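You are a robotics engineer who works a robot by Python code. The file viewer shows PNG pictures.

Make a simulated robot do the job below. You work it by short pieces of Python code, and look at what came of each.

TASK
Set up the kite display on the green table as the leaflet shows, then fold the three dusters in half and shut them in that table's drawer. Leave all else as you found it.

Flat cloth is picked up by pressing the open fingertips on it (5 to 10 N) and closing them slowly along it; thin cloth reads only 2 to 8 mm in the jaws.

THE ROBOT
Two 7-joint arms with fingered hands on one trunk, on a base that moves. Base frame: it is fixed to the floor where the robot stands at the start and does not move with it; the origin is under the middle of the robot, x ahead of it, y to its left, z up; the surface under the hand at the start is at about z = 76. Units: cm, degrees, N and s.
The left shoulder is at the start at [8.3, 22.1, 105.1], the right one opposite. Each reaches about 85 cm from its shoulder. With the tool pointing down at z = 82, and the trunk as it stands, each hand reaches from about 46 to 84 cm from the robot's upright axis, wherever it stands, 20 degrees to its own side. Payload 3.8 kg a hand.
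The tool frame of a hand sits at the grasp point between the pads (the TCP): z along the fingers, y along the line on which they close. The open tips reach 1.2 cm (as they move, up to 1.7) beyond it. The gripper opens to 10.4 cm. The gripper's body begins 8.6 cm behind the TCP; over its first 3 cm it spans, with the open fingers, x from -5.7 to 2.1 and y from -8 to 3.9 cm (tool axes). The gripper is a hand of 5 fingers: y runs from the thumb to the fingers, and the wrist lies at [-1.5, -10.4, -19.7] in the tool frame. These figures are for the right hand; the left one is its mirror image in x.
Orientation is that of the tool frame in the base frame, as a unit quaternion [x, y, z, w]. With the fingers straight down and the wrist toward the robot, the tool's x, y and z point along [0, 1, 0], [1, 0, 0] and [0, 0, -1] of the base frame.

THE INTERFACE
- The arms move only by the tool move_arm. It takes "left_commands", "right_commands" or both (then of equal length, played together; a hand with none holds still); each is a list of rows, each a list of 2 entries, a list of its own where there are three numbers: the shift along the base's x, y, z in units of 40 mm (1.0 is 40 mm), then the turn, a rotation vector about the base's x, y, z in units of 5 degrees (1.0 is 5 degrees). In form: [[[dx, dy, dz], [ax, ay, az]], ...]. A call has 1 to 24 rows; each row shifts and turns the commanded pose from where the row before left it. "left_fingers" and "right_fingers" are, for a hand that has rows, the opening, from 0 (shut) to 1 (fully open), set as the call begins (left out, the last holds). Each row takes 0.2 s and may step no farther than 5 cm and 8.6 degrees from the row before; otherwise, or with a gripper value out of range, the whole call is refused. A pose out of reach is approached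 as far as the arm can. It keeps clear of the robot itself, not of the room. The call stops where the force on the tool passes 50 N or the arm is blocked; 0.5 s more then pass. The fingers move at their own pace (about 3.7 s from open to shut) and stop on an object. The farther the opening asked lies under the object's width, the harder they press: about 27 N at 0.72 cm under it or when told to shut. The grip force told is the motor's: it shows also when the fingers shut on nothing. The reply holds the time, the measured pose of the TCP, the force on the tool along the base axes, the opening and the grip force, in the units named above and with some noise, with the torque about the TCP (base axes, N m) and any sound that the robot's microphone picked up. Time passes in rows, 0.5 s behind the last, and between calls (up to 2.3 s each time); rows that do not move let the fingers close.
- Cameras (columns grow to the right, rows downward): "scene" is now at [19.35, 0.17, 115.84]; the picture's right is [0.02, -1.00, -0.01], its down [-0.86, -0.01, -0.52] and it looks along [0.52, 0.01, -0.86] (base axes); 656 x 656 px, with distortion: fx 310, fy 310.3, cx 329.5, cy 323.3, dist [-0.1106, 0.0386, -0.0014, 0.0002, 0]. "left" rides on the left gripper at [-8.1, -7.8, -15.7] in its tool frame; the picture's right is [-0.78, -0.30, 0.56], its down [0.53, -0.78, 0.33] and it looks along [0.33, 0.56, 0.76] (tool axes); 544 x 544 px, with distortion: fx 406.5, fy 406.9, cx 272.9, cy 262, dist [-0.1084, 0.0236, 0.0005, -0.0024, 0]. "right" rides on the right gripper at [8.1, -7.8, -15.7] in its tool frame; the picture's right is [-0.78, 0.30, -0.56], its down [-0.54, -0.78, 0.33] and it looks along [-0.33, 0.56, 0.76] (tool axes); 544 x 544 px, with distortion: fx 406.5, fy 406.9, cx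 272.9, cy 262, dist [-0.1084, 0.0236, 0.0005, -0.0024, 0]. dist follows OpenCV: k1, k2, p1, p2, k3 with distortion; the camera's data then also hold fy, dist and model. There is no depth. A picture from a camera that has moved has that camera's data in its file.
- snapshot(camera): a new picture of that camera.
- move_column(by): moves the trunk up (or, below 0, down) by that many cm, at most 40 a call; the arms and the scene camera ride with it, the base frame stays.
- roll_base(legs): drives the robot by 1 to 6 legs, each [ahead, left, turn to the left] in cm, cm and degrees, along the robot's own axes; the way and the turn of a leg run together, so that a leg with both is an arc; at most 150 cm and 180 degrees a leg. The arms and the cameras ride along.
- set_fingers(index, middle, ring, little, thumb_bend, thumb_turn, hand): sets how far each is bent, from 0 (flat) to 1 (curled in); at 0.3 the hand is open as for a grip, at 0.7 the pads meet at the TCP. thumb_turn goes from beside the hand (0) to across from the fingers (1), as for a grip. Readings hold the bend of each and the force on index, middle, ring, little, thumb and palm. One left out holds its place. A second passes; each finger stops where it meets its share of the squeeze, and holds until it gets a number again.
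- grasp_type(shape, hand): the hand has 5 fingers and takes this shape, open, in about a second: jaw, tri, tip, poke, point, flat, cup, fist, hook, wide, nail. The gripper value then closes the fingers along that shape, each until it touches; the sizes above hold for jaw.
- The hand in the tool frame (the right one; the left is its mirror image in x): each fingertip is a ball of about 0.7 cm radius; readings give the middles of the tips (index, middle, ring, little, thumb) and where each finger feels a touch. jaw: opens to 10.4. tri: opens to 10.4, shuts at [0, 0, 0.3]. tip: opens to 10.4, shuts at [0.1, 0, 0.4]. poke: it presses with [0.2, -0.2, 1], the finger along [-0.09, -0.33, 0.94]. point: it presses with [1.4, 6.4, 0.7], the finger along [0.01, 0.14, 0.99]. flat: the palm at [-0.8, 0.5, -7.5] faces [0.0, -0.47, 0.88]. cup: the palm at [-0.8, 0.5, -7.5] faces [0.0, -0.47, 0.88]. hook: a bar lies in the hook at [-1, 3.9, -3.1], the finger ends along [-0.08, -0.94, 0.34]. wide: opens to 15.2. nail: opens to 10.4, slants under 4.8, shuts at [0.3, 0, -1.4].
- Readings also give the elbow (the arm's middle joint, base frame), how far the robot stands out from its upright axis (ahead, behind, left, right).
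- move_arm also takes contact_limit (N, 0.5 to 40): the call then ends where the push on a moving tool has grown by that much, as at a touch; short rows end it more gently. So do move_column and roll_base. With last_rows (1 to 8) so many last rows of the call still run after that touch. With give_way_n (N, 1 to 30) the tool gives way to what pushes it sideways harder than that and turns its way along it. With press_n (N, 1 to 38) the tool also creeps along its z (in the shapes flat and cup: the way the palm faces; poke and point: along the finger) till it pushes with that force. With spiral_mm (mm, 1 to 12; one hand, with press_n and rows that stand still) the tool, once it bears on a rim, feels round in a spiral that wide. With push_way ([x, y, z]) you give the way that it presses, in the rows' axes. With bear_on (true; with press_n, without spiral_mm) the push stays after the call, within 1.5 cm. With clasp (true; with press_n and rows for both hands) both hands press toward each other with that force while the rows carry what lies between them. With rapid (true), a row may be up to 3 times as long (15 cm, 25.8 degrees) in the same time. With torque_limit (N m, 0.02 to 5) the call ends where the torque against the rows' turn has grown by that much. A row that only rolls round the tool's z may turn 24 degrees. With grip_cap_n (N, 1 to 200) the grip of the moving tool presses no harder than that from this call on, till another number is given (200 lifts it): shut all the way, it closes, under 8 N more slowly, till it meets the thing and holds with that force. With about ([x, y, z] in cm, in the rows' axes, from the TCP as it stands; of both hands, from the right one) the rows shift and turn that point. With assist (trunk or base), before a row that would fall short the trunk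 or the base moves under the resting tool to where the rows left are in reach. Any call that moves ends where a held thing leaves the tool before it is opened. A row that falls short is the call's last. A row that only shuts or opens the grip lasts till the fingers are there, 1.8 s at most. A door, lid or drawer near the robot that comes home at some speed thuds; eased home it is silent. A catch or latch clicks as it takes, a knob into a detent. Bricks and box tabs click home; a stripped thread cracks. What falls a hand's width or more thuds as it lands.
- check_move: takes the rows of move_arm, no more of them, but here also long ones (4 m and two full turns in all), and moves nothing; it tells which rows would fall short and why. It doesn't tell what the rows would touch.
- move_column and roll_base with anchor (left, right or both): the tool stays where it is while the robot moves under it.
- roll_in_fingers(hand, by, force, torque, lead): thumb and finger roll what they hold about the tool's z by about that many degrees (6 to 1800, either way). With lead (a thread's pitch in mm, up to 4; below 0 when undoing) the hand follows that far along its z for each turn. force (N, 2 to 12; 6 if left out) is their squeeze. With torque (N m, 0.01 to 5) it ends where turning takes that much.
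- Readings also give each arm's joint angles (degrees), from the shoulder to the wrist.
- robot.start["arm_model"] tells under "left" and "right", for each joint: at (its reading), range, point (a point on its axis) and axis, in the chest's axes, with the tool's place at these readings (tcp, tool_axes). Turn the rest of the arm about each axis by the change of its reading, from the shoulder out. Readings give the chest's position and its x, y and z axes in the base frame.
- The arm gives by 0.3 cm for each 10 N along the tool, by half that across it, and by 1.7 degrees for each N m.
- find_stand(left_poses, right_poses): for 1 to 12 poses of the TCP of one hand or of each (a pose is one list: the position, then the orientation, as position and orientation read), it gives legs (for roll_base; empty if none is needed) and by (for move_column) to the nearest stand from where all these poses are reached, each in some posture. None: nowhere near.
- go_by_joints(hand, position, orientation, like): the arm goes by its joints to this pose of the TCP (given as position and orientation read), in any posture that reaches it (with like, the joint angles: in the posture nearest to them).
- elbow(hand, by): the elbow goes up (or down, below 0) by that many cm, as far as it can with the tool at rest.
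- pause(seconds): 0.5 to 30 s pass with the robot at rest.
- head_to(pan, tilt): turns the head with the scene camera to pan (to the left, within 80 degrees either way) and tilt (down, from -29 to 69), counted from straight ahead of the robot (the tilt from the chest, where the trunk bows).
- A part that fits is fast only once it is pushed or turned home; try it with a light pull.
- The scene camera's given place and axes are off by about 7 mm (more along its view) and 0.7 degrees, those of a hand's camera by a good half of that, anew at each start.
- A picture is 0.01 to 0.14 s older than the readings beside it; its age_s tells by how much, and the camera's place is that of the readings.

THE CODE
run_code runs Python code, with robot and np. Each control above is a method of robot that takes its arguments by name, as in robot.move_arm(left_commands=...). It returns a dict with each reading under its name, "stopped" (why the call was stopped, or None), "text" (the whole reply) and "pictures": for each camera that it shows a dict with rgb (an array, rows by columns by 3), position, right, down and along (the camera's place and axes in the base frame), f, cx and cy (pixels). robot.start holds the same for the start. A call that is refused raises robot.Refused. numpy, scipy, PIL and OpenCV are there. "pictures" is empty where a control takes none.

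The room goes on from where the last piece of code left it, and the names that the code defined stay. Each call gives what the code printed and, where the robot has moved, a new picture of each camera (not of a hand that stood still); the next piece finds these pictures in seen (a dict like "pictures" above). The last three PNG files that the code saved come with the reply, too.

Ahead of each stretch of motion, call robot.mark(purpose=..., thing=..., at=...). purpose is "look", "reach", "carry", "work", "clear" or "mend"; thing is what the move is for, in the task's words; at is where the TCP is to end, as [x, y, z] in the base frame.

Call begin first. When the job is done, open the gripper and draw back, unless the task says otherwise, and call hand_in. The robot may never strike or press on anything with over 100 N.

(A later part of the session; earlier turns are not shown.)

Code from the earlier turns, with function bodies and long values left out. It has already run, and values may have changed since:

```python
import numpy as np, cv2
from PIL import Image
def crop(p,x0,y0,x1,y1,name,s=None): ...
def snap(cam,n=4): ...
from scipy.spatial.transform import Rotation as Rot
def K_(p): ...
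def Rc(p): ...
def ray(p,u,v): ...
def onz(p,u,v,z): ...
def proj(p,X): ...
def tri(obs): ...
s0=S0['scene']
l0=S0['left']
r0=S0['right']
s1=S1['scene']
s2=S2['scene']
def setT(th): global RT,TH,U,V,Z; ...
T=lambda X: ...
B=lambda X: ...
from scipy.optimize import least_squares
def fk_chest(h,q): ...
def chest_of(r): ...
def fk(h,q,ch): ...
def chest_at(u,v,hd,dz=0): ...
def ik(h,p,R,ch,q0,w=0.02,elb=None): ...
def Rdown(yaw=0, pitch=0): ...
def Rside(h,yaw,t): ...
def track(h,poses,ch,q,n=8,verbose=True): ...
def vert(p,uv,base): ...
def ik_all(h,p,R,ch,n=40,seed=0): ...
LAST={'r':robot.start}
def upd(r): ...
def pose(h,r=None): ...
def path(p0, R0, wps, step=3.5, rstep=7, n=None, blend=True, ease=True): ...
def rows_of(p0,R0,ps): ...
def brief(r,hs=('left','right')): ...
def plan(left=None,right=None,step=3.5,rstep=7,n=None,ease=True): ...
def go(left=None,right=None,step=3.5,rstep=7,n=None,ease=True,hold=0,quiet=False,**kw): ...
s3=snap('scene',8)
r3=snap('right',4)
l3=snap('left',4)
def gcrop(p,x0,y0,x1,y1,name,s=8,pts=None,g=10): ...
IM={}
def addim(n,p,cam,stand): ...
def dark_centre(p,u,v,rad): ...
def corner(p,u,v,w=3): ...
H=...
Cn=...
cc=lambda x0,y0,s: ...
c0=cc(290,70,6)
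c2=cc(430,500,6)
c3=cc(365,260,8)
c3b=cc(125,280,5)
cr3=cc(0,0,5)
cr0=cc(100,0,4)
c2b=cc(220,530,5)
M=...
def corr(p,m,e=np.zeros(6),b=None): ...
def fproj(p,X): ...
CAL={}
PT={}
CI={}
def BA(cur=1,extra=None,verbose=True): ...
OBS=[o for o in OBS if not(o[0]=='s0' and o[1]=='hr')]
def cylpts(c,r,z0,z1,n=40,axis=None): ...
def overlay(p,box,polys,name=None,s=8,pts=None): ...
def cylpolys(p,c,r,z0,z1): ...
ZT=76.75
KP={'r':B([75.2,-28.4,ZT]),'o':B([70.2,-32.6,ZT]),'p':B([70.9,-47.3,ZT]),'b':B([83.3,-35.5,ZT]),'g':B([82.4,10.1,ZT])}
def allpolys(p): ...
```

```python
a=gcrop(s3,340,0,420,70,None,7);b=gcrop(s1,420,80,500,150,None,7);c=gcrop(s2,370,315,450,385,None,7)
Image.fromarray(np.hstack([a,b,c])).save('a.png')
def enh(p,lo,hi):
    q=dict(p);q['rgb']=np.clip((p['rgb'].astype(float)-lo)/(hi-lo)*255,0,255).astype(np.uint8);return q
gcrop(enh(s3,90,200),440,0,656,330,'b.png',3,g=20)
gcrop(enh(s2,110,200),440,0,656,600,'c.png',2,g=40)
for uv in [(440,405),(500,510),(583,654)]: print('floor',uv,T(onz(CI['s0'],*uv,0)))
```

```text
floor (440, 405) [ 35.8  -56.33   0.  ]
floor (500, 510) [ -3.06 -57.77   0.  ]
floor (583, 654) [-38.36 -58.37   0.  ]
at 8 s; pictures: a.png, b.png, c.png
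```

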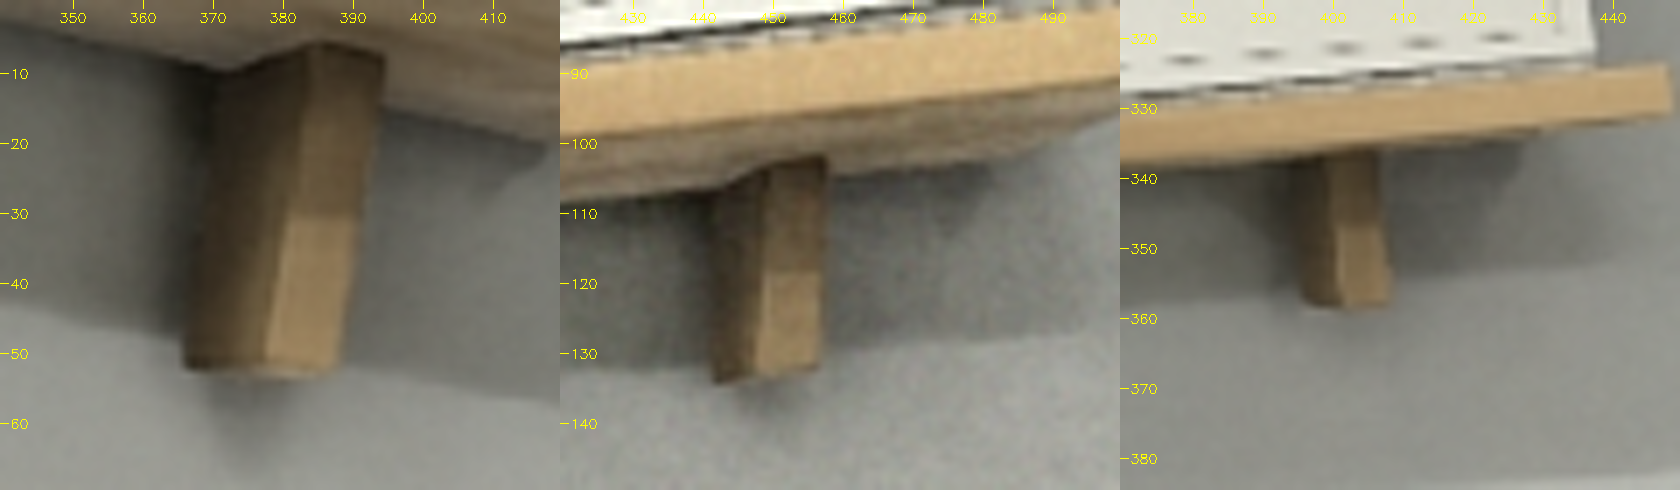

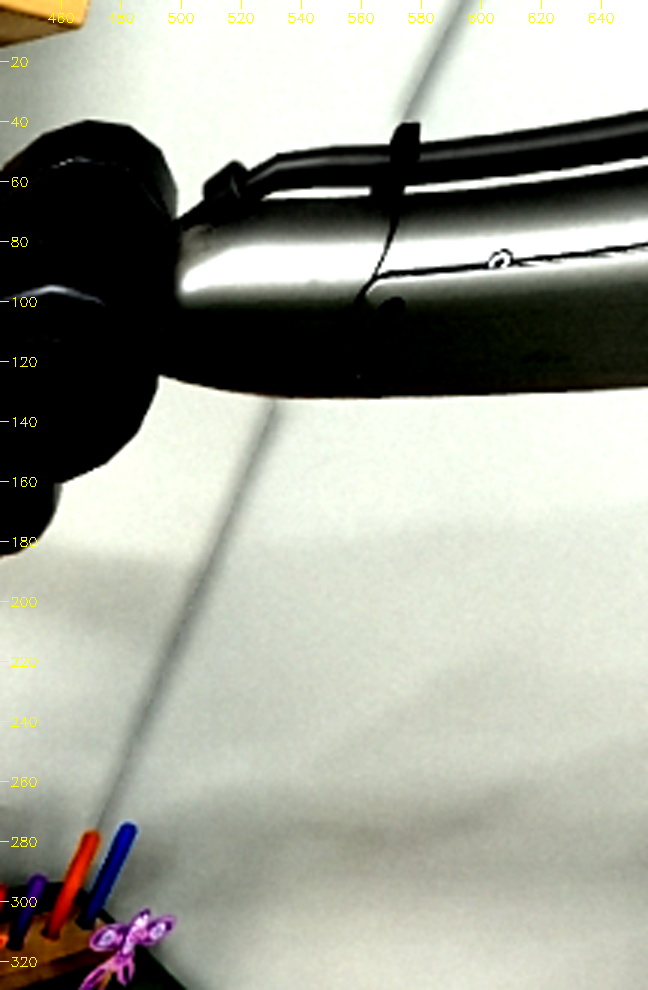

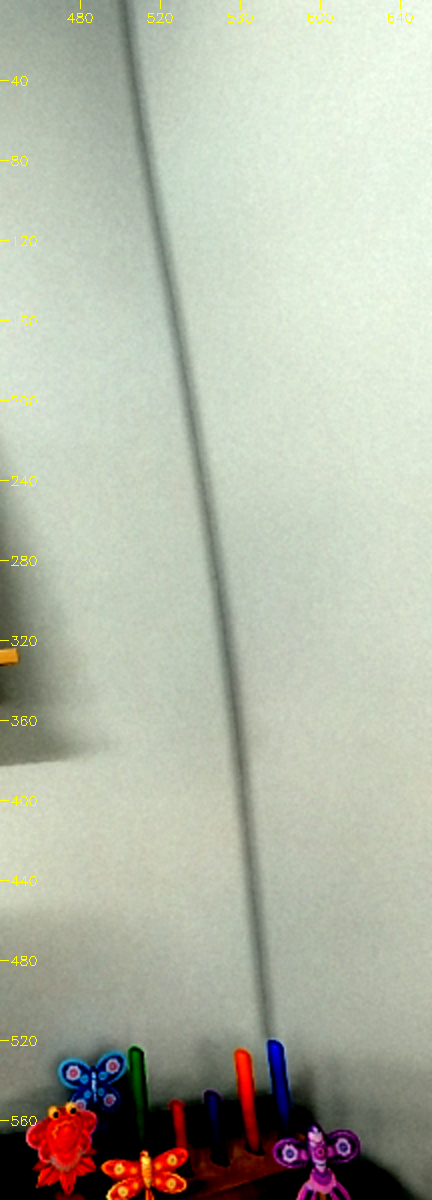

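```python
X,e=tri([(CI['s3'],365.7,52.3),(CI['s1'],441.5,134.3),(CI['s2'],395.3,357.7)]);print('bracket back',T(X),e)
X,e=tri([(CI['s3'],378,53),(CI['s1'],447.5,133),(CI['s2'],401.5,358.5)]);print('bracket front',T(X),e)
A=[];b=[]
for p,uv in [(CI['s3'],(594,2)),(CI['s3'],(523,155)),(CI['s3'],(489,236)),(CI['s2'],(502,10)),(CI['s2'],(548,285)),(CI['s2'],(571,490)),(CI['s0'],(459,5)),(CI['s0'],(438,80)),(CI['s1'],(650,130)),(CI['s1'],(610,240))]:
    o,d=ray(p,*uv);o=T(o);d=T(d);print(o[:2],'v at u=86.5:',(o+d*(86.5-o[0])/d[0]).round(1))
print('shelf front',T(tri([(CI['s1'],514.5,80),(CI['s2'],448,323.5)])[0]))
print('tBR',T(onz(CI['s2'],*c2(890,286),76.2)),T(onz(CI['s3'],*c3(790,272),76.2)))
for uv in [(345,80),(362,230),(375,320)]: print(T(onz(CI['r0'],*uv,76.2)))
```

```text
bracket back [ 87.03 -20.83 121.84] [0.05 0.07 0.12]
bracket front [ 83.11 -21.03 121.76] [0.14 0.13 0.1 ]
[33.71 -0.38] v at u=86.5: [ 86.5 -57.3 131.6]
[33.71 -0.38] v at u=86.5: [ 86.5 -57.1 110.7]
[33.71 -0.38] v at u=86.5: [ 86.5 -57.1  93.1]
[21.84 -5.73] v at u=86.5: [ 86.5 -56.9 204.9]
[21.84 -5.73] v at u=86.5: [ 86.5 -57.3 134.9]
[21.84 -5.73] v at u=86.5: [ 86.5 -57.4  89.2]
[17.81 -7.51] v at u=86.5: [ 86.5 -58.5  98.9]
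[17.81 -7.51] v at u=86.5: [ 86.5 -57.7  86.7]
[21.64 -4.23] v at u=86.5: [ 86.5 -57.3 118.8]
[21.64 -4.23] v at u=86.5: [ 86.5 -56.8  99.5]
shelf front [ 79.34 -29.71 127.87]
tBR [ 87.47 -58.25  76.2 ] [ 87.51 -57.9   76.2 ]
[ 78.86 -58.36  76.2 ]
[ 57.44 -58.3   76.2 ]
[ 48.06 -58.86  76.2 ]
at 8 s; pictures: none, as the robot has not moved
```

```python
robot.mark(purpose="reach",thing="green rod",at=B([75.8,-36.1,86.5]).tolist())
r=upd(robot.grasp_type(shape='tri',hand='right'));print(r['right_fingertips'],r['right_bend'])
robot.mark(purpose="reach",thing="green kite",at=B([83,10.2,78]).tolist())
r=upd(robot.grasp_type(shape='tip',hand='left'));print(r['left_fingertips'],r['left_bend'])
s=snap('scene',4);gcrop(s,280,130,440,320,'a.png',5)
```

```text
[[0.82, 5.81, 0.31], [-0.89, 5.87, 0.47], [-2.49, -0.6, -5.32], [-3.61, -0.9, -5.63], [0.03, -6.0, 0.18]] [0.31, 0.3, 0.94, 0.92, 0.3, 0.97]
[[0.06, 5.82, 0.25], [0.89, -0.27, -4.6], [2.46, -0.69, -5.38], [3.58, -0.88, -5.59], [-0.01, -5.92, 0.27]] [0.31, 0.92, 0.94, 0.92, 0.33, 0.97]
at 12 s; pictures: scene, left, a.png
```

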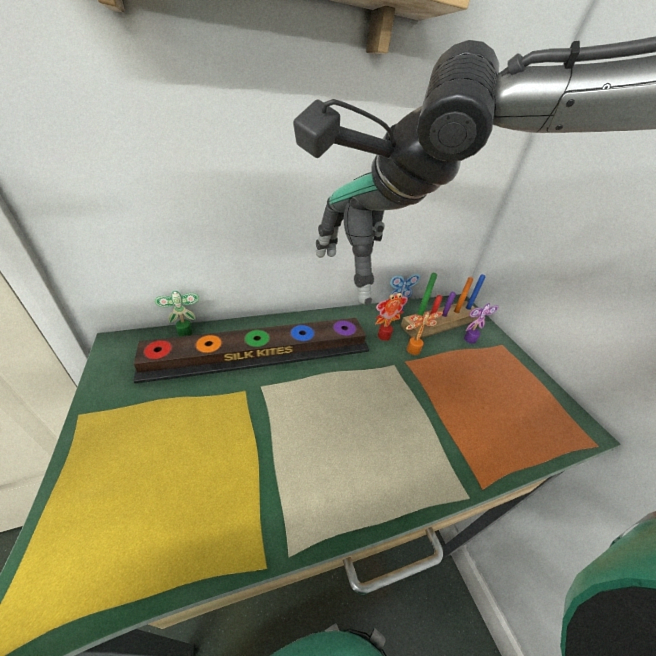

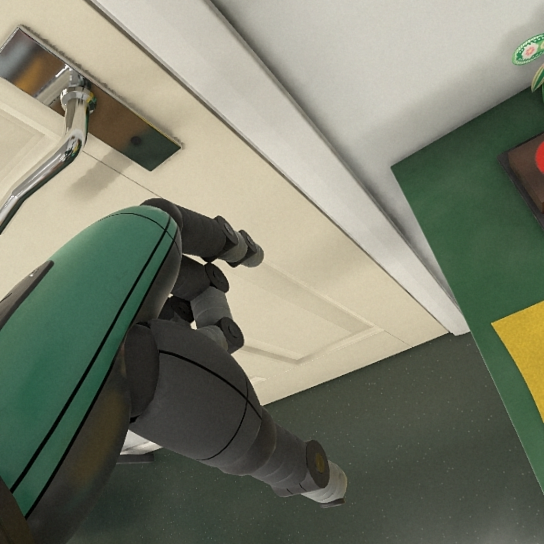

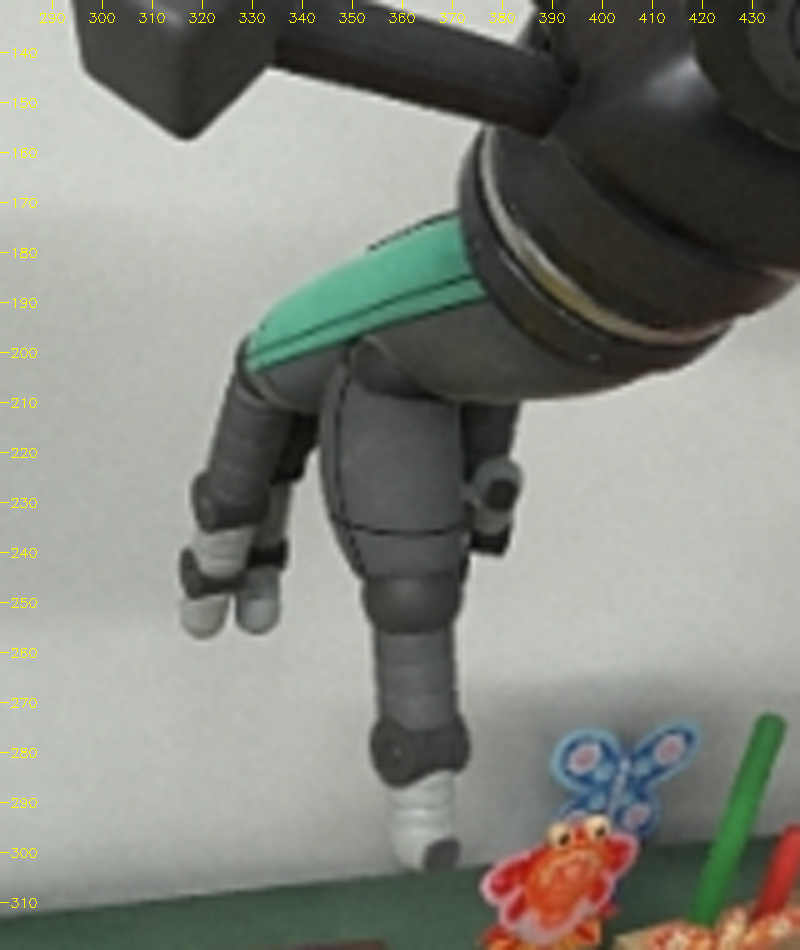

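```python
def C(p): return corr(p,CAL[[k for k in CAL if abs(p['f']-(310 if k=='scene' else 406.5))<1][0]] if p['f']<320 else CAL[p['cam']])
def snapc(cam,n=4):
    p=snap(cam,n);p['cam']=cam;p['st']=LAST['r'];return p
def toolcam(p,h):
    q=dict(C(p));P_,R_=pose(h,p['st'])
    q['position']=R_.T@(q['position']-P_)
    for k in('right','down','along'): q[k]=R_.T@q[k]
    return q
def onx(p,u,v,x):
    o,d=ray(p,u,v);return o+d*(x-o[0])/d[0]
l4=snapc('left');lt=toolcam(l4,'left');r4=snapc('right');rt=toolcam(r4,'right');s4=snapc('scene');sr=toolcam(s4,'right')
gcrop(lt,130,180,370,520,'a.png',3,pts=fproj(lt,np.array(LAST['r']['left_fingertips'])),g=20)
gcrop(rt,180,180,440,520,'b.png',3,pts=fproj(rt,np.array(LAST['r']['right_fingertips'])),g=20)
gcrop(sr,280,130,440,320,'c.png',5,pts=fproj(sr,np.array(LAST['r']['right_fingertips'])))
```

```text
at 19 s; pictures: a.png, b.png, c.png
```

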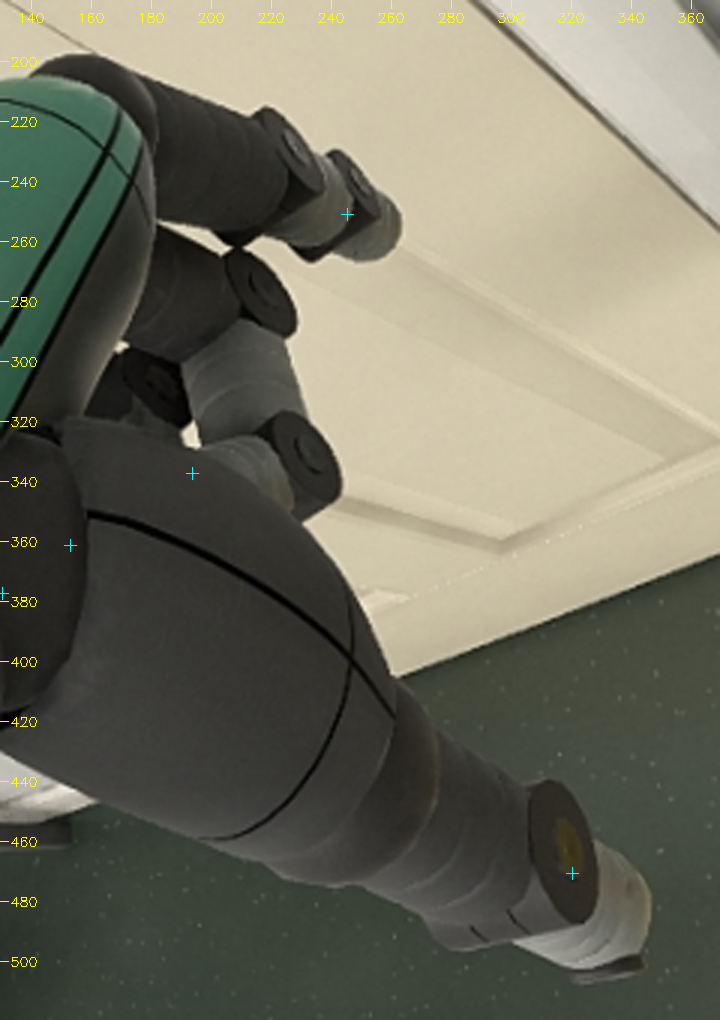

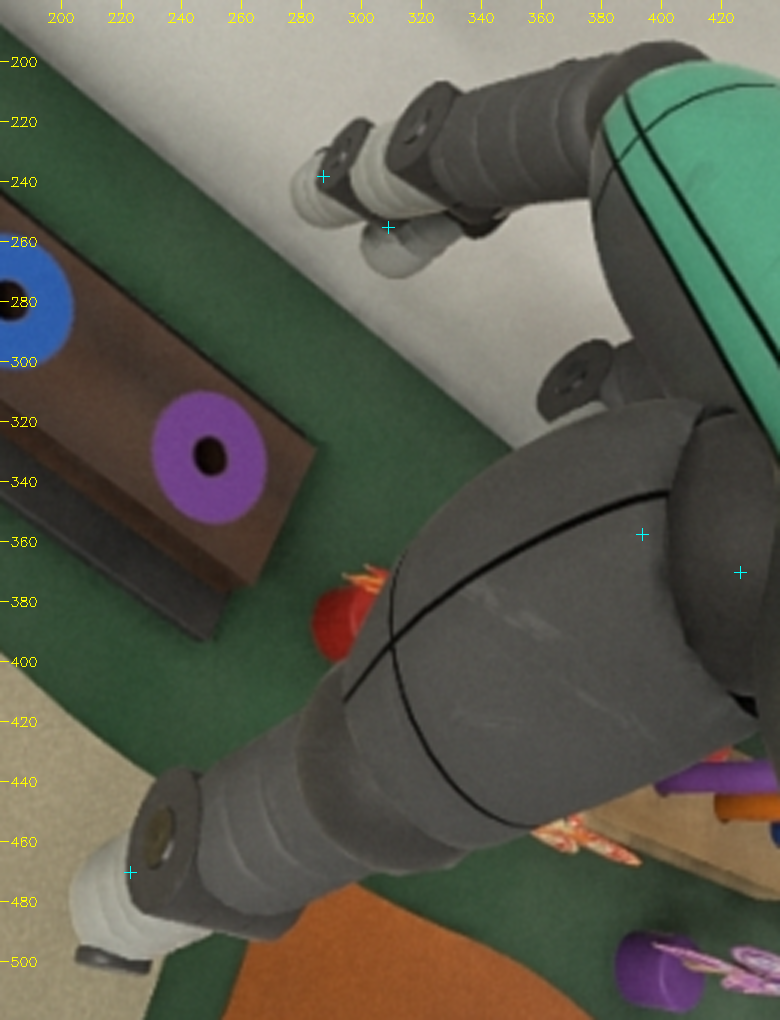

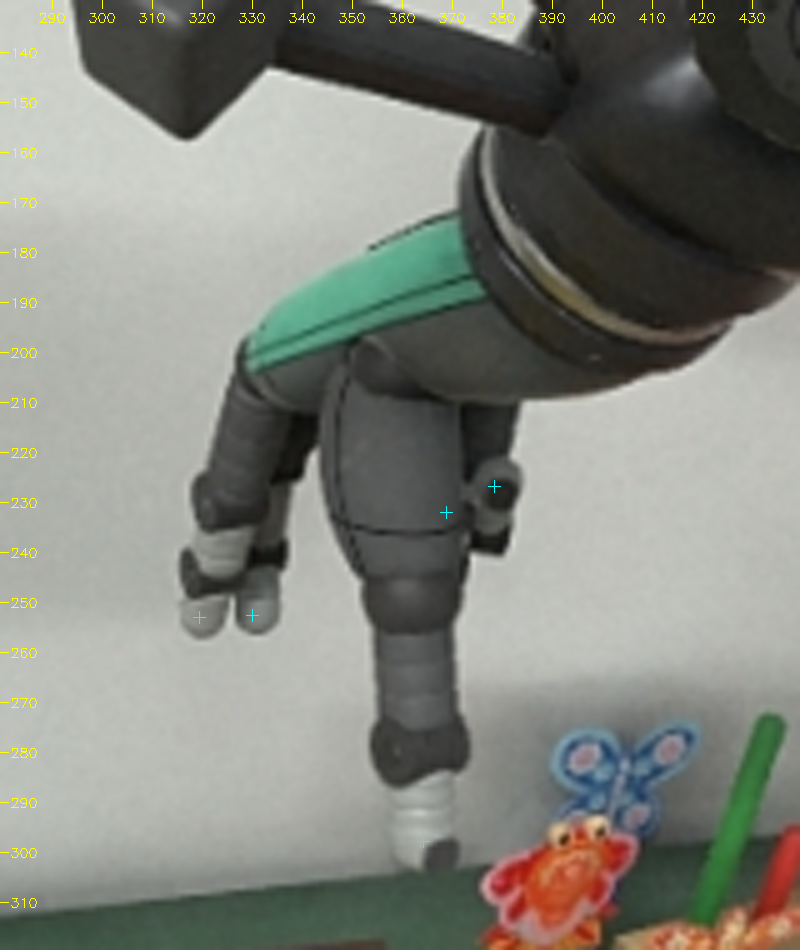

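```python
for n,uv,x in [('idxPIP',(226,228),-1.3),('idxDIP',(248,241),-1.0),('idxMCP',(165,215),-1.6),('midPIP',(217,275),0.2),('midDIP',(232,331),0.2),('ringPIP',(183,307),1.9),('thIP',(319,461),-0.9),('thMCP',(245,437),-0.2),('thbase',(135,365),-0.8)]:
    print(n,onx(lt,*uv,x))
for n,a,b in [('idxPIP',(319,223),(319.5,229)),('idxDIP',(294,231),(317,244)),('thIP',(233,459),(358,279)),('thbase',(425,362),(356,203)),('thMCP',(300,440),(362,249))]:
    print(n,tri([(rt,*a),(sr,*b)]))
print(onx(sr,378,238,-3.9),onx(rt,371,306,-1.9))
```

```text
idxPIP [-1.3   4.51 -3.45]
idxDIP [-1.    5.09 -1.15]
idxMCP [-1.6   2.53 -7.82]
midPIP [ 0.2  3.  -2.9]
midDIP [ 0.2   0.04 -2.91]
ringPIP [ 1.9   2.01 -3.65]
thIP [-0.9  -5.76 -1.29]
thMCP [-0.2  -4.58 -4.44]
thbase [-0.8  -3.   -9.18]
idxPIP (array([ 1.96,  3.64, -4.32]), array([0.14, 0.14]))
idxDIP (array([ 1.62,  4.84, -1.63]), array([0.11, 0.11]))
thIP (array([ 1.16, -5.8 , -2.41]), array([0.03, 0.03]))
thbase (array([  1.56,  -3.57, -10.13]), array([0.07, 0.07]))
thMCP (array([ 0.93, -5.07, -5.64]), array([0.03, 0.03]))
[-3.9  -0.83 -4.6 ] [-1.9   1.67 -4.23]
at 19 s; pictures: none, as the robot has not moved
```

```python
robot.mark(purpose="reach",thing="green kite",at=B([83,10.2,78]).tolist())
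r=upd(robot.roll_base(legs=[[3.0,1.15,-4]]));brief(r);print(r['robot x, y, heading'])
ch=chest_of(r)
pre=B([72.5,-35.5,97]);Rpre=Rdown(-3)
for q0 in [[104,82,-85,93,71,-62,33],[70,70,-35,100,55,-85,30]]:
    q1,e=ik('right',pre,Rpre,ch,q0);qa=np.array(r['right_joint angles']);print(q1.round(0),e)
    for s in np.linspace(0,1,9):
        p,R,pts=fk('right',qa+(q1-qa)*s,ch);print(round(s,2),T(p).round(0),T(pts[3]).round(0),T(pts[5]).round(0))
```

```text
t 21.2 stopped: None
  left T [69.13 31.26 96.36] F(T) [-0.39 -0.17  0.3 ] M [0.02, -0.02, 0.01] w 9.77 g 0.1 ff [0.0, 0.0, 0.0, 0.1, 0.0, 0.0] 
     q [61.1, 37.0, -13.1, 116.8, 41.4, -112.1, 27.9] elb [41.36 44.11 90.79]
  right T [ 68.18 -16.01  97.89] F(T) [-0.19  0.07 -0.2 ] M [0.01, -0.03, -0.01] w 10.22 g 0.0 ff [0.1, 0.1, 0.1, 0.0, 0.0, 0.0] 
     q [-2.0, 124.2, 31.3, 123.6, 92.5, -56.6, 56.5] elb [ 34.38 -40.96 121.31]
[13.57, 9.08, 24.6]
[112.  85. -78. 105.  79. -75.  27.] 0.00019599268187222332
0.0 [ 68. -16.  98.] [ 34. -41. 121.] [ 58. -18. 118.]
0.12 [ 69. -24. 100.] [ 30. -43. 120.] [ 58. -24. 119.]
0.25 [ 69. -30. 101.] [ 27. -45. 118.] [ 57. -30. 120.]
0.38 [ 68. -35. 101.] [ 26. -46. 115.] [ 56. -35. 120.]
0.5 [ 68. -38. 100.] [ 25. -47. 112.] [ 56. -38. 119.]
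0.62 [ 69. -39.  98.] [ 26. -47. 109.] [ 57. -39. 117.]
0.75 [ 70. -38.  97.] [ 28. -47. 107.] [ 58. -39. 116.]
0.88 [ 71. -37.  97.] [ 30. -47. 106.] [ 60. -38. 116.]
1.0 [ 73. -36.  97.] [ 32. -47. 106.] [ 62. -36. 117.]
[ 68.  81. -30. 105.  74. -81.  26.] 0.0005312976126129157
0.0 [ 68. -16.  98.] [ 34. -41. 121.] [ 58. -18. 118.]
0.12 [ 69. -22. 100.] [ 32. -43. 120.] [ 58. -23. 119.]
0.25 [ 70. -27. 101.] [ 30. -44. 117.] [ 58. -27. 120.]
0.38 [ 70. -32. 102.] [ 28. -46. 115.] [ 57. -31. 120.]
0.5 [ 70. -35. 101.] [ 28. -47. 112.] [ 57. -34. 120.]
0.62 [ 70. -37. 100.] [ 28. -47. 109.] [ 58. -36. 119.]
0.75 [ 70. -37.  99.] [ 29. -47. 107.] [ 59. -37. 118.]
0.88 [ 71. -37.  98.] [ 31. -47. 105.] [ 60. -37. 117.]
1.0 [ 73. -35.  97.] [ 34. -46. 103.] [ 62. -36. 117.]
at 22 s; pictures: scene, right, left
```

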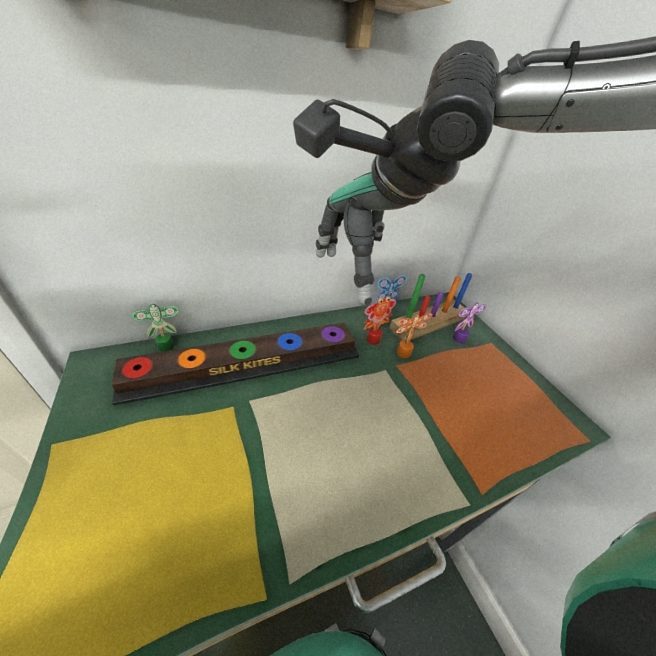

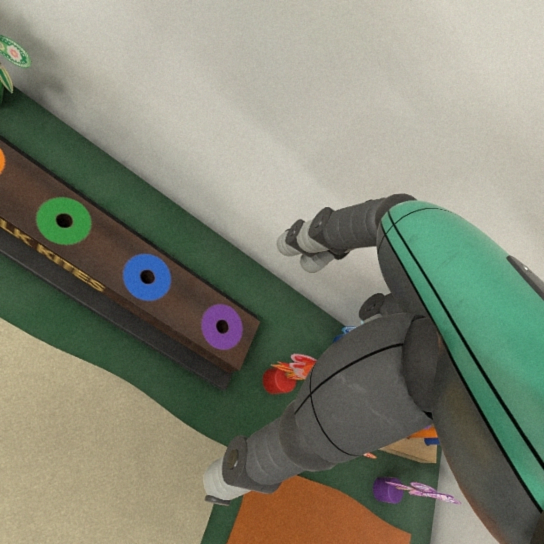

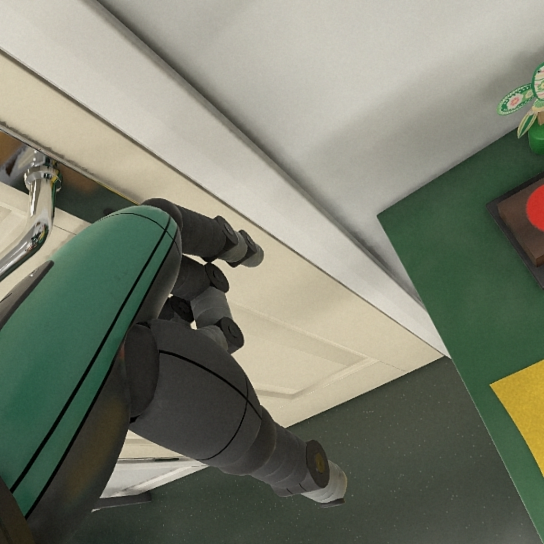

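```python
STAND=2
def reg(n,p,stand=None): addim(n,p,p['cam'],STAND if stand is None else stand);CI[n]=C(p);return CI[n]
def auto(n,holes='',corners=(),w=3):
    p=IM[n]['p'];q=CI[n]
    for k in holes:
        X=PT['h'+k];uv=fproj(q,X)[0];d=np.linalg.norm(X-q['position']);rad=int(round(p['f']/d*1.15))
        c=dark_centre(p,*uv,rad)
        if c is not None: OBS.append((n,'h'+k,*c,0.25 if p['f']<320 else 0.4));print(n,k,np.array(c)-uv)
    for k in corners:
        uv=fproj(q,PT[k])[0];c=corner(p,*uv,w);print(n,k,np.array(c)-uv)
        if tuple(c)!=tuple(uv): OBS.append((n,k,*c,0.6))
PT['hr']=2*PT['ho']-PT['hg']
reg('s5',snapc('scene',6));reg('r5',snapc('right',3));reg('l5',snapc('left',2))
auto('s5','rogbp',['yFR','yBR','yBL','wFL','wFR','wBR','wBL','oFL','oFR','oBR','oBL']);auto('r5','gbp',['oBR']);auto('l5','',['yBL'])
OBS+=[('l5','tBL',377,215,1),('s5','tBL',69,352,1)]
pre=B([74.5,-36,95]);Rpre=Rdown(-3)
q1,e=ik('right',pre,Rpre,ch,[85,78,-55,100,65,-75,30]);print(q1)
robot.mark(purpose="reach",thing="green rod",at=pre.tolist())
r=upd(robot.go_by_joints(hand='right',position=pre.tolist(),orientation=Rot.from_matrix(Rpre).as_quat().tolist(),like=q1.tolist()));brief(r,['right'])
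Rg=Rside('left',-8,28);pg=B([83.0,10.2,78.2])
ql=track('left',[('pre',pg-10*Rg[:,2],Rg),('g',pg,Rg),('rod',B([75.8,-3,92]),Rg)],ch,r['left_joint angles'])
print(robot.check_move(**plan(left=[(pg-10*Rg[:,2],Rg),(pg,Rg)]))['text'])
```

```text
s5 r [-0.11 -0.25]
s5 o [-0.17 -0.29]
s5 g [-0.19 -0.27]
s5 b [-0.25 -0.26]
s5 p [-0.18 -0.21]
s5 yFR [-0.59 -0.57]
s5 yBR [-0.31 -0.25]
s5 yBL [ 0.01 -0.28]
s5 wFL [-0.35 -0.37]
s5 wFR [-0.41 -0.16]
s5 wBR [-0.04 -0.18]
s5 wBL [-0.33 -0.09]
s5 oFL [-0.3  -0.57]
s5 oFR [-0.73 -0.27]
s5 oBR [ 0.14 -0.19]
s5 oBL [-0.16 -0.41]
r5 g [ 0.3  -0.21]
r5 b [ 0.5  -0.26]
r5 p [ 0.64 -0.15]
r5 oBR [ 0.03 -1.28]
l5 yBL [-0.86  1.46]
[ 85.5   81.1  -53.03 101.41  74.96 -74.41  25.21]
t 32.1 stopped: None
  right T [ 74.53 -36.02  94.94] F(T) [-0.28  0.11  0.1 ] M [-0.01, -0.04, -0.02] w 10.21 g 0.1 ff [0.1, 0.1, 0.0, 0.0, 0.1, 0.1] 
     q [81.1, 80.7, -47.9, 101.4, 74.5, -75.2, 24.8] elb [ 34.17 -46.13 104.1 ]
pre [  58.  -13.  -32.   86.  -35. -115.  103.] 0.0 elb [44. 19. 86.] wr [ 66.   2. 104.]
g [  57.  -14.  -31.   67.  -34. -100.  113.] 0.0 elb [44. 18. 86.] wr [71.  1. 95.]
rod [ 108.  -12.  -88.   64.   51. -115.  154.] 0.0 elb [ 51.  19. 107.] wr [ 64. -12. 109.]
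every row is in reach
left fingertips at the last pose, as now bent (base frame): [[72.2, 45.6, 78.1], [70.7, 38.8, 82.0], [69.0, 38.1, 81.9], [67.8, 37.6, 81.9], [75.0, 34.1, 78.1]]
at 33 s; pictures: scene, right
```

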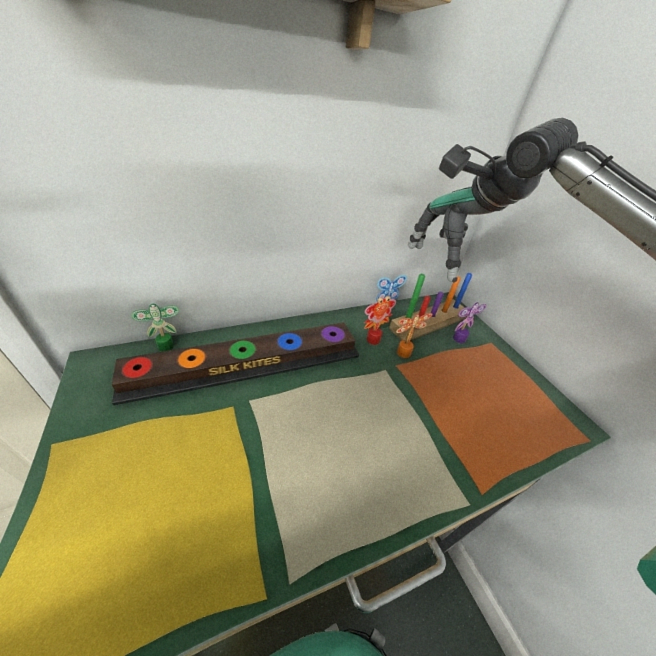

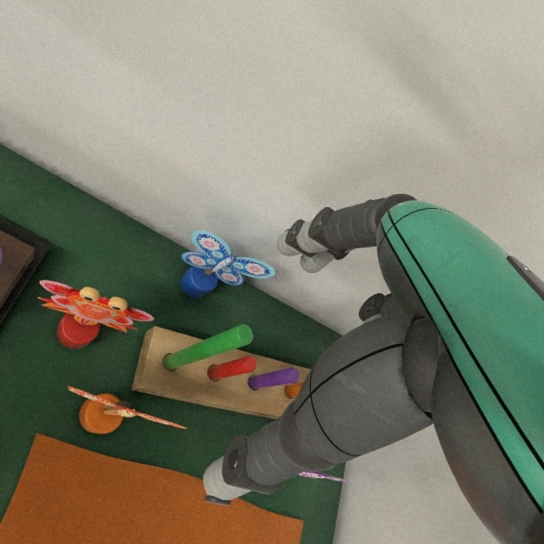

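```python
r6=snapc('right',4);reg('r6',r6)
r=LAST['r'];ch=chest_of(r)
preL=pg-9*Rg[:,2]
for q0 in [[80,0,-60,80,0,-100,135],[95,5,-85,80,30,-100,160]]:
    q1,e=ik('left',preL,Rg,ch,q0);qa=np.array(r['left_joint angles']);print(q1.round(0),e)
    track('left',[('g',pg,Rg),('rod',B([75.8,-3,92]),Rg),('rod+',B([75.8,-3,95]),Rg)],ch,q1)
    for s in np.linspace(0,1,7):
        p,R,pts=fk('left',qa+(q1-qa)*s,ch);print(round(s,2),T(p).round(0),T(pts[3]).round(0),T(pts[5]).round(0),T(p+R@[-8.6,-8.6,-16.8]).round(0))
gcrop(r6,20,215,330,450,'a.png',4,g=20)
```

```text
[  91.   12.  -77.   84.   31. -115.  145.] 0.0016661049357198652
g [  87.    6.  -81.   67.   27. -102.  145.] 0.0 elb [51. 27. 96.] wr [71.  1. 95.]
rod [ 108.  -12.  -88.   64.   51. -115.  154.] 0.0 elb [ 51.  19. 107.] wr [ 64. -12. 109.]
rod+ [ 113.  -12.  -89.   63.   56. -115.  153.] 0.0 elb [ 51.  18. 109.] wr [ 64. -12. 112.]
0.0 [69. 31. 96.] [41. 44. 91.] [ 59.  32. 116.] [ 61.  22. 113.]
0.17 [71. 26. 94.] [44. 42. 91.] [ 62.  27. 114.] [ 66.  18. 113.]
0.33 [73. 21. 92.] [46. 40. 92.] [ 64.  22. 113.] [ 71.  13. 111.]
0.5 [74. 16. 90.] [48. 38. 94.] [ 66.  16. 111.] [ 74.   9. 109.]
0.67 [76. 13. 88.] [49. 35. 95.] [ 67.  11. 108.] [ 76.   6. 108.]
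0.83 [77. 11. 87.] [50. 33. 97.] [ 67.   6. 106.] [ 77.   4. 106.]
1.0 [79. 11. 86.] [51. 31. 99.] [ 67.   2. 103.] [ 77.   2. 105.]
[  97.   13.  -84.   84.   39. -112.  150.] 0.00018423817870708543
g [  92.    6.  -89.   67.   35. -100.  149.] 0.0 elb [52. 28. 98.] wr [71.  1. 95.]
rod [ 108.  -12.  -88.   64.   51. -115.  154.] 0.0 elb [ 51.  19. 107.] wr [ 64. -12. 109.]
rod+ [ 113.  -12.  -89.   63.   56. -115.  153.] 0.0 elb [ 51.  18. 109.] wr [ 64. -12. 112.]
0.0 [69. 31. 96.] [41. 44. 91.] [ 59.  32. 116.] [ 61.  22. 113.]
0.17 [71. 25. 94.] [44. 42. 92.] [ 62.  27. 115.] [ 66.  17. 113.]
0.33 [73. 19. 92.] [46. 40. 93.] [ 64.  21. 113.] [ 70.  12. 112.]
0.5 [74. 15. 90.] [48. 38. 95.] [ 66.  15. 111.] [ 73.   8. 110.]
0.67 [75. 12. 88.] [50. 35. 97.] [ 66.  10. 109.] [ 76.   5. 108.]
0.83 [77. 10. 87.] [51. 33. 99.] [ 67.   5. 106.] [ 77.   3. 106.]
1.0 [79. 11. 86.] [ 52.  31. 101.] [ 67.   2. 103.] [ 77.   2. 105.]
at 37 s; pictures: a.png
```

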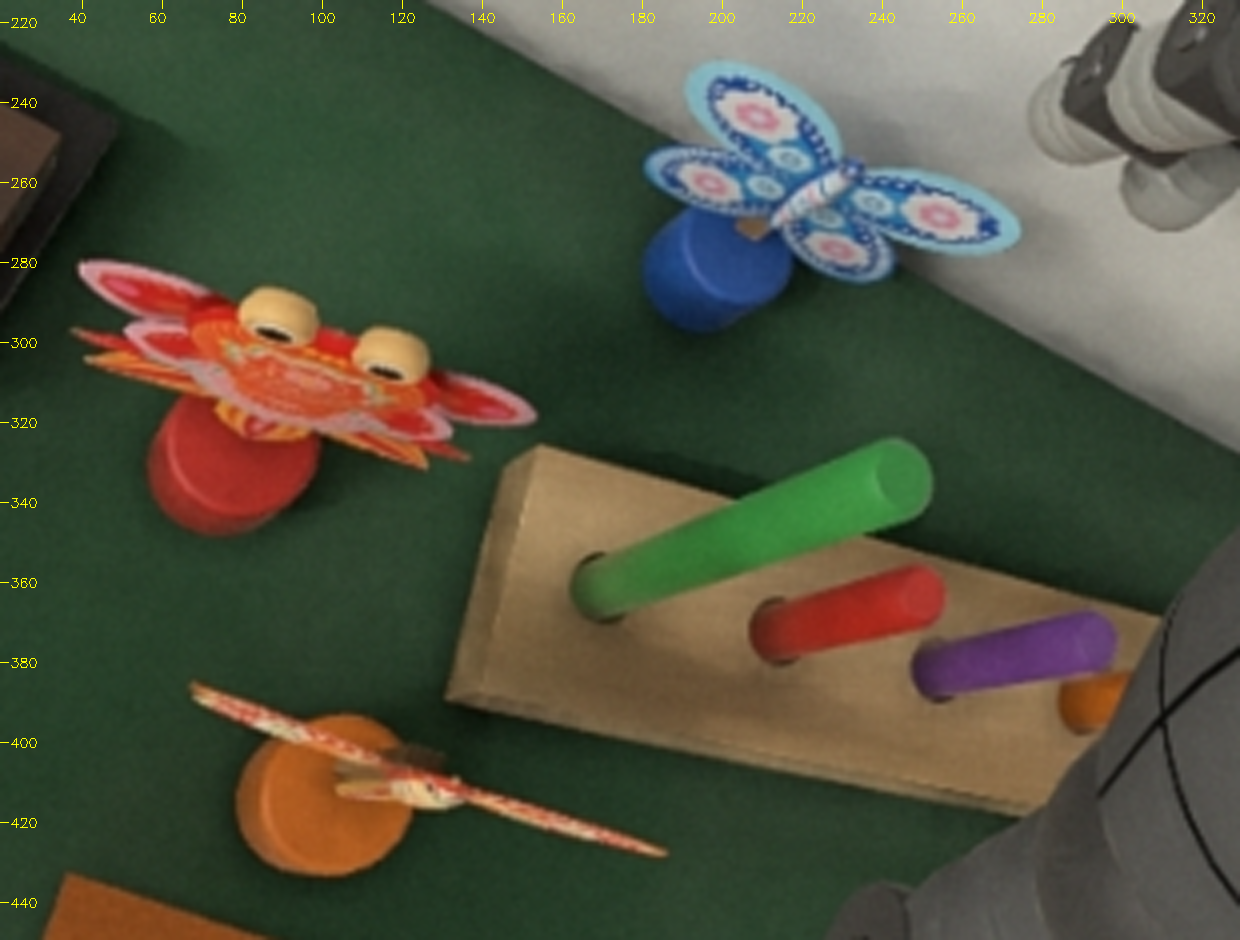

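```python
robot.mark(purpose="reach",thing="green kite",at=pg.tolist())
r=upd(robot.go_by_joints(hand='left',position=preL.tolist(),orientation=Rot.from_matrix(Rg).as_quat().tolist(),like=q1.tolist()));brief(r,['left'])
l7=snapc('left',4);reg('l7',l7);s7=snapc('scene',4);reg('s7',s7)
ZT=76.2
KP['g']=B([83.1,10.25,ZT])
overlay(CI['l7'],(100,100,460,460),cylpolys(CI['l7'],KP['g'],1.3,ZT,ZT+2.4),'a.png',3,pts=[PT['gkL'],PT['gkR'],PT['hr'],PT['ho']])
```

```text
t 40.0 stopped: None
  left T [78.88 10.78 86.12] F(T) [-0.39  0.37  0.  ] M [-0.01, -0.07, 0.0] w 9.77 g 0.0 ff [0.0, 0.0, 0.0, 0.1, 0.0, 0.0] 
     q [98.5, 12.8, -85.8, 84.2, 41.5, -111.0, 150.6] elb [ 51.88  31.25 102.01]
at 44 s; pictures: scene, left, a.png
```

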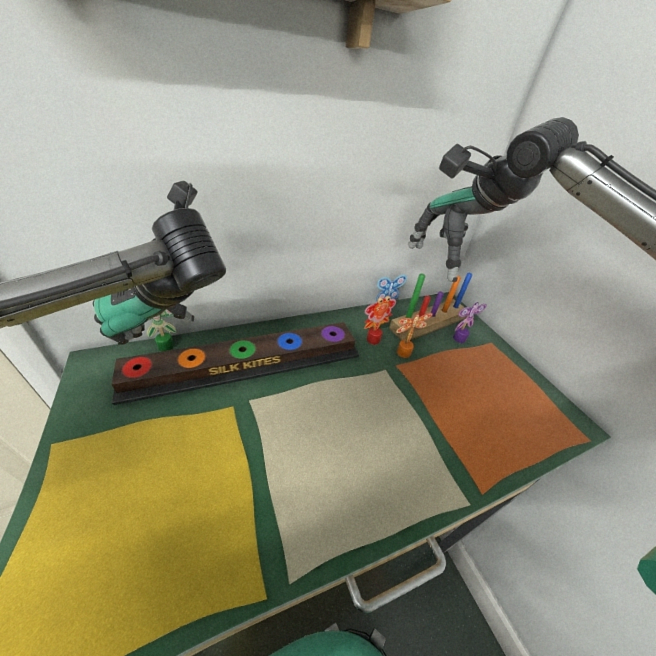

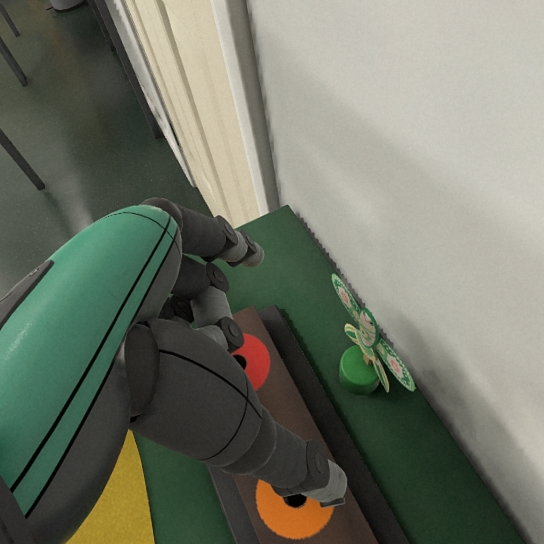

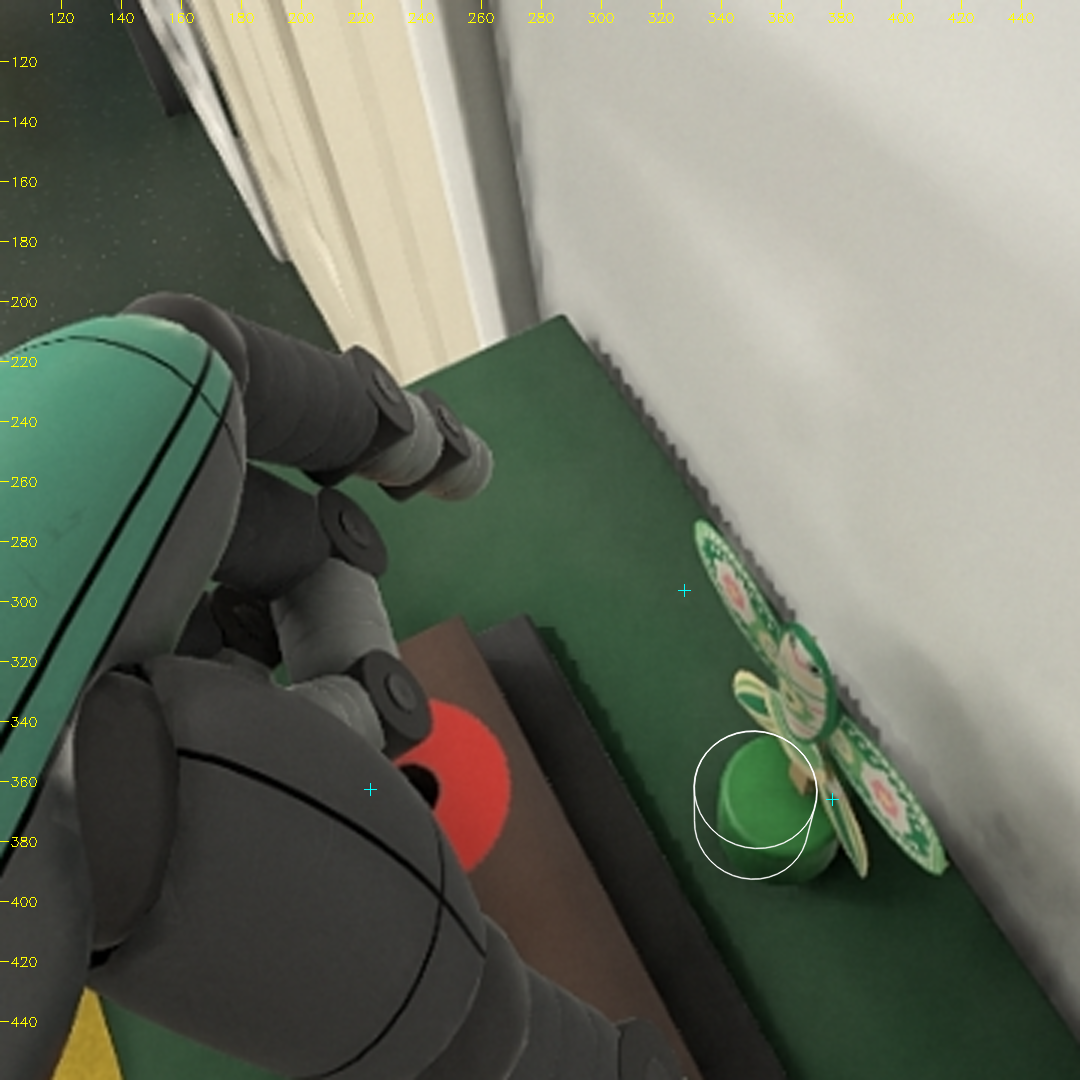

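```python
from scipy.ndimage import map_coordinates, gaussian_filter
def ringfit(n,k,verbose=True,z=None):
    # centre of a coloured ring from its visible outline -> pixel
    q=CI[n] if isinstance(n,str) else n;X=PT['h'+k].copy();im=q['rgb'].astype(float)
    mx=im.max(2);mn=im.min(2);sat=(mx-mn)   # rings are vivid, the wood is dull
    brown=(im[...,0]>im[...,2]+6)&(sat<55)
    rad=2.1
    for it,rng in enumerate([0.9,0.5,0.25]):
        pts=[]
        for a in np.linspace(0,2*np.pi,72,endpoint=False):
            d=np.array([np.cos(a),np.sin(a),0]);rs=np.linspace(rad-rng,rad+rng,41);uv=fproj(q,X+rs[:,None]*d)
            if uv.min()<1 or uv.max()>im.shape[0]-2: continue
            s=map_coordinates(sat,uv[:,::-1].T,order=1);hi=s.max()
            if hi<55: continue
            i0=np.argmax(s>0.85*hi);lo=s[i0:].min()
            if hi-lo<30: continue
            th=(hi+lo)/2;j=i0+np.argmax(s[i0:]<th);f=(s[j-1]-th)/(s[j-1]-s[j]);rr=rs[j-1]+f*(rs[1]-rs[0])
            o=fproj(q,X+(rr+0.2)*d)[0].round().astype(int)
            if o.min()<0 or o.max()>=im.shape[0] or not brown[o[1],o[0]]: continue
            pts.append((X+rr*d)[:2])
        pts=np.array(pts)
        if len(pts)<12: print('ring',k,'not found');return None
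        s=least_squares(lambda c:np.r_[np.linalg.norm(pts-c[:2],axis=1)-c[2],(c[2]-2.1)*0.5],[X[0],X[1],rad],loss='cauchy',f_scale=0.03)
        X[:2]=s.x[:2];rad=s.x[2]
    if verbose: print('ring',k,len(pts),'r',round(rad,3),'off',T(X-PT['h'+k]),'rms',np.median(np.abs(s.fun)).round(3))
    return X,fproj(q,X)[0]
for n,k in [('r3','o'),('r3','g'),('r5','b'),('s5','r'),('l7','r'),('l7','o')]:
    o=ringfit(n,k)
    if n=='l7' and o: OBS.append((n,'h'+k,*o[1],0.6));print(o[1])
cl=cc(100,100,3);cr=cc(20,215,4)
OBS+=[('l7','gkL',*cl(735,592),0.6),('l7','gkR',*cl(885,795),0.6),('l7','tBL',*cl(565,314),0.8)]
OBS+=[('r6','bkL',*cr(757,118),0.5),('r6','bkR',*cr(940,215),0.5),('r6','tg',*cr(902,481),0.5),('r6','tr',*cr(922,594),0.6),('r6','tp',*cr(1094,641),0.6),('r6','oBL',*corner(r6,36,433.5),0.6),('r6','oBR',*corner(r6,303,520),0.6)]
BA(cur=2)
```

```text
ring o 61 r 2.183 off [0.01 0.01 0.  ] rms 0.007
ring g 72 r 2.119 off [ 0.01 -0.01  0.  ] rms 0.012
ring b 61 r 2.132 off [ 0.06 -0.03  0.  ] rms 0.01
ring r 53 r 2.147 off [0.09 0.02 0.  ] rms 0.008
ring r not found
ring o 31 r 2.161 off [ 0.73 -0.43  0.  ] rms 0.005
[294.73 493.83]
{'scene': array([ 0.75,  0.62,  0.85,  0.29, -0.94, -0.3 ]), 'left': array([-0.11, -0.37,  0.09,  0.08, -0.11, -0.44]), 'right': array([-0.01, -0.31,  0.31, -0.19,  0.21,  0.05])} {0: array([ 0.05, -0.04,  0.04]), 1: array([ 0.01,  0.02, -0.02])}
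s0 rms 0.22 [-0.01 -0.    0.01  0.02  0.01  0.01] []
s1 rms 0.28 [ 0.02  0.01 -0.01  0.01 -0.   -0.01] []
s2 rms 0.12 [-0.01 -0.01  0.01 -0.01 -0.01 -0.01] []
r0 rms 0.06 [ 0.1  -0.09  0.03 -0.02 -0.06 -0.08] []
l0 rms 0.09 [ 0.04 -0.02 -0.01 -0.06 -0.03  0.14] []
s3 rms 0.16 [-0.01  0.   -0.   -0.01 -0.01  0.01] []
r3 rms 0.13 [ 0.08  0.    0.02 -0.01 -0.03 -0.11] []
l3 rms 0.26 [ 0.09 -0.   -0.05 -0.02 -0.02  0.02] []
s5 rms 0.24 [ 0.   -0.01 -0.   -0.    0.   -0.01] []
r5 rms 0.04 [ 0.08 -0.02  0.02 -0.   -0.04 -0.07] []
l5 rms 0.17 [ 0.09 -0.02 -0.01 -0.02 -0.05  0.03] []
r6 rms 0.14 [-0.1   0.24 -0.11 -0.09  0.11  0.13] []
l7 rms 0.21 [-0.15 -0.03  0.08  0.06  0.06  0.01] []
bkL [ 84.45 -34.21  83.71]
bkR [ 84.71 -38.6   83.7 ]
gkL [83.4  12.6  83.86]
gkR [83.69  8.03 83.76]
hb [ 76.41 -11.56  79.05]
hg [76.34 -3.08 79.05]
ho [76.29  5.39 79.05]
hp [ 76.47 -20.03  79.05]
hr [76.22 13.88 79.05]
oBL [ 68.13 -29.97  76.14]
oBR [ 68.23 -54.8   76.19]
oFL [ 42.91 -29.88  76.19]
oFR [ 43.06 -54.74  76.19]
okL [ 70.89 -31.18  84.53]
okR [ 70.82 -35.64  84.71]
pkL [ 71.46 -45.95  83.75]
pkR [ 71.72 -50.63  83.7 ]
tBL [86.05 26.89 75.98]
tFR [ 42.4  -59.92  75.68]
tb [ 79.12 -52.14  87.3 ]
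tg [ 76.27 -36.56  90.28]
to [ 78.54 -48.3   87.26]
tp [ 77.7  -44.35  84.31]
tr [ 77.03 -40.45  84.29]
wBL [67.49 -2.55 76.14]
wBR [ 67.69 -27.46  76.22]
wFL [42.27 -2.51 76.21]
wFR [ 42.44 -27.36  76.2 ]
yBL [66.84 24.86 76.18]
yBR [66.97 -0.03 76.18]
yFL [41.68 24.71 76.19]
yFR [41.81  0.03 76.18]
at 44 s; pictures: none, as the robot has not moved
```

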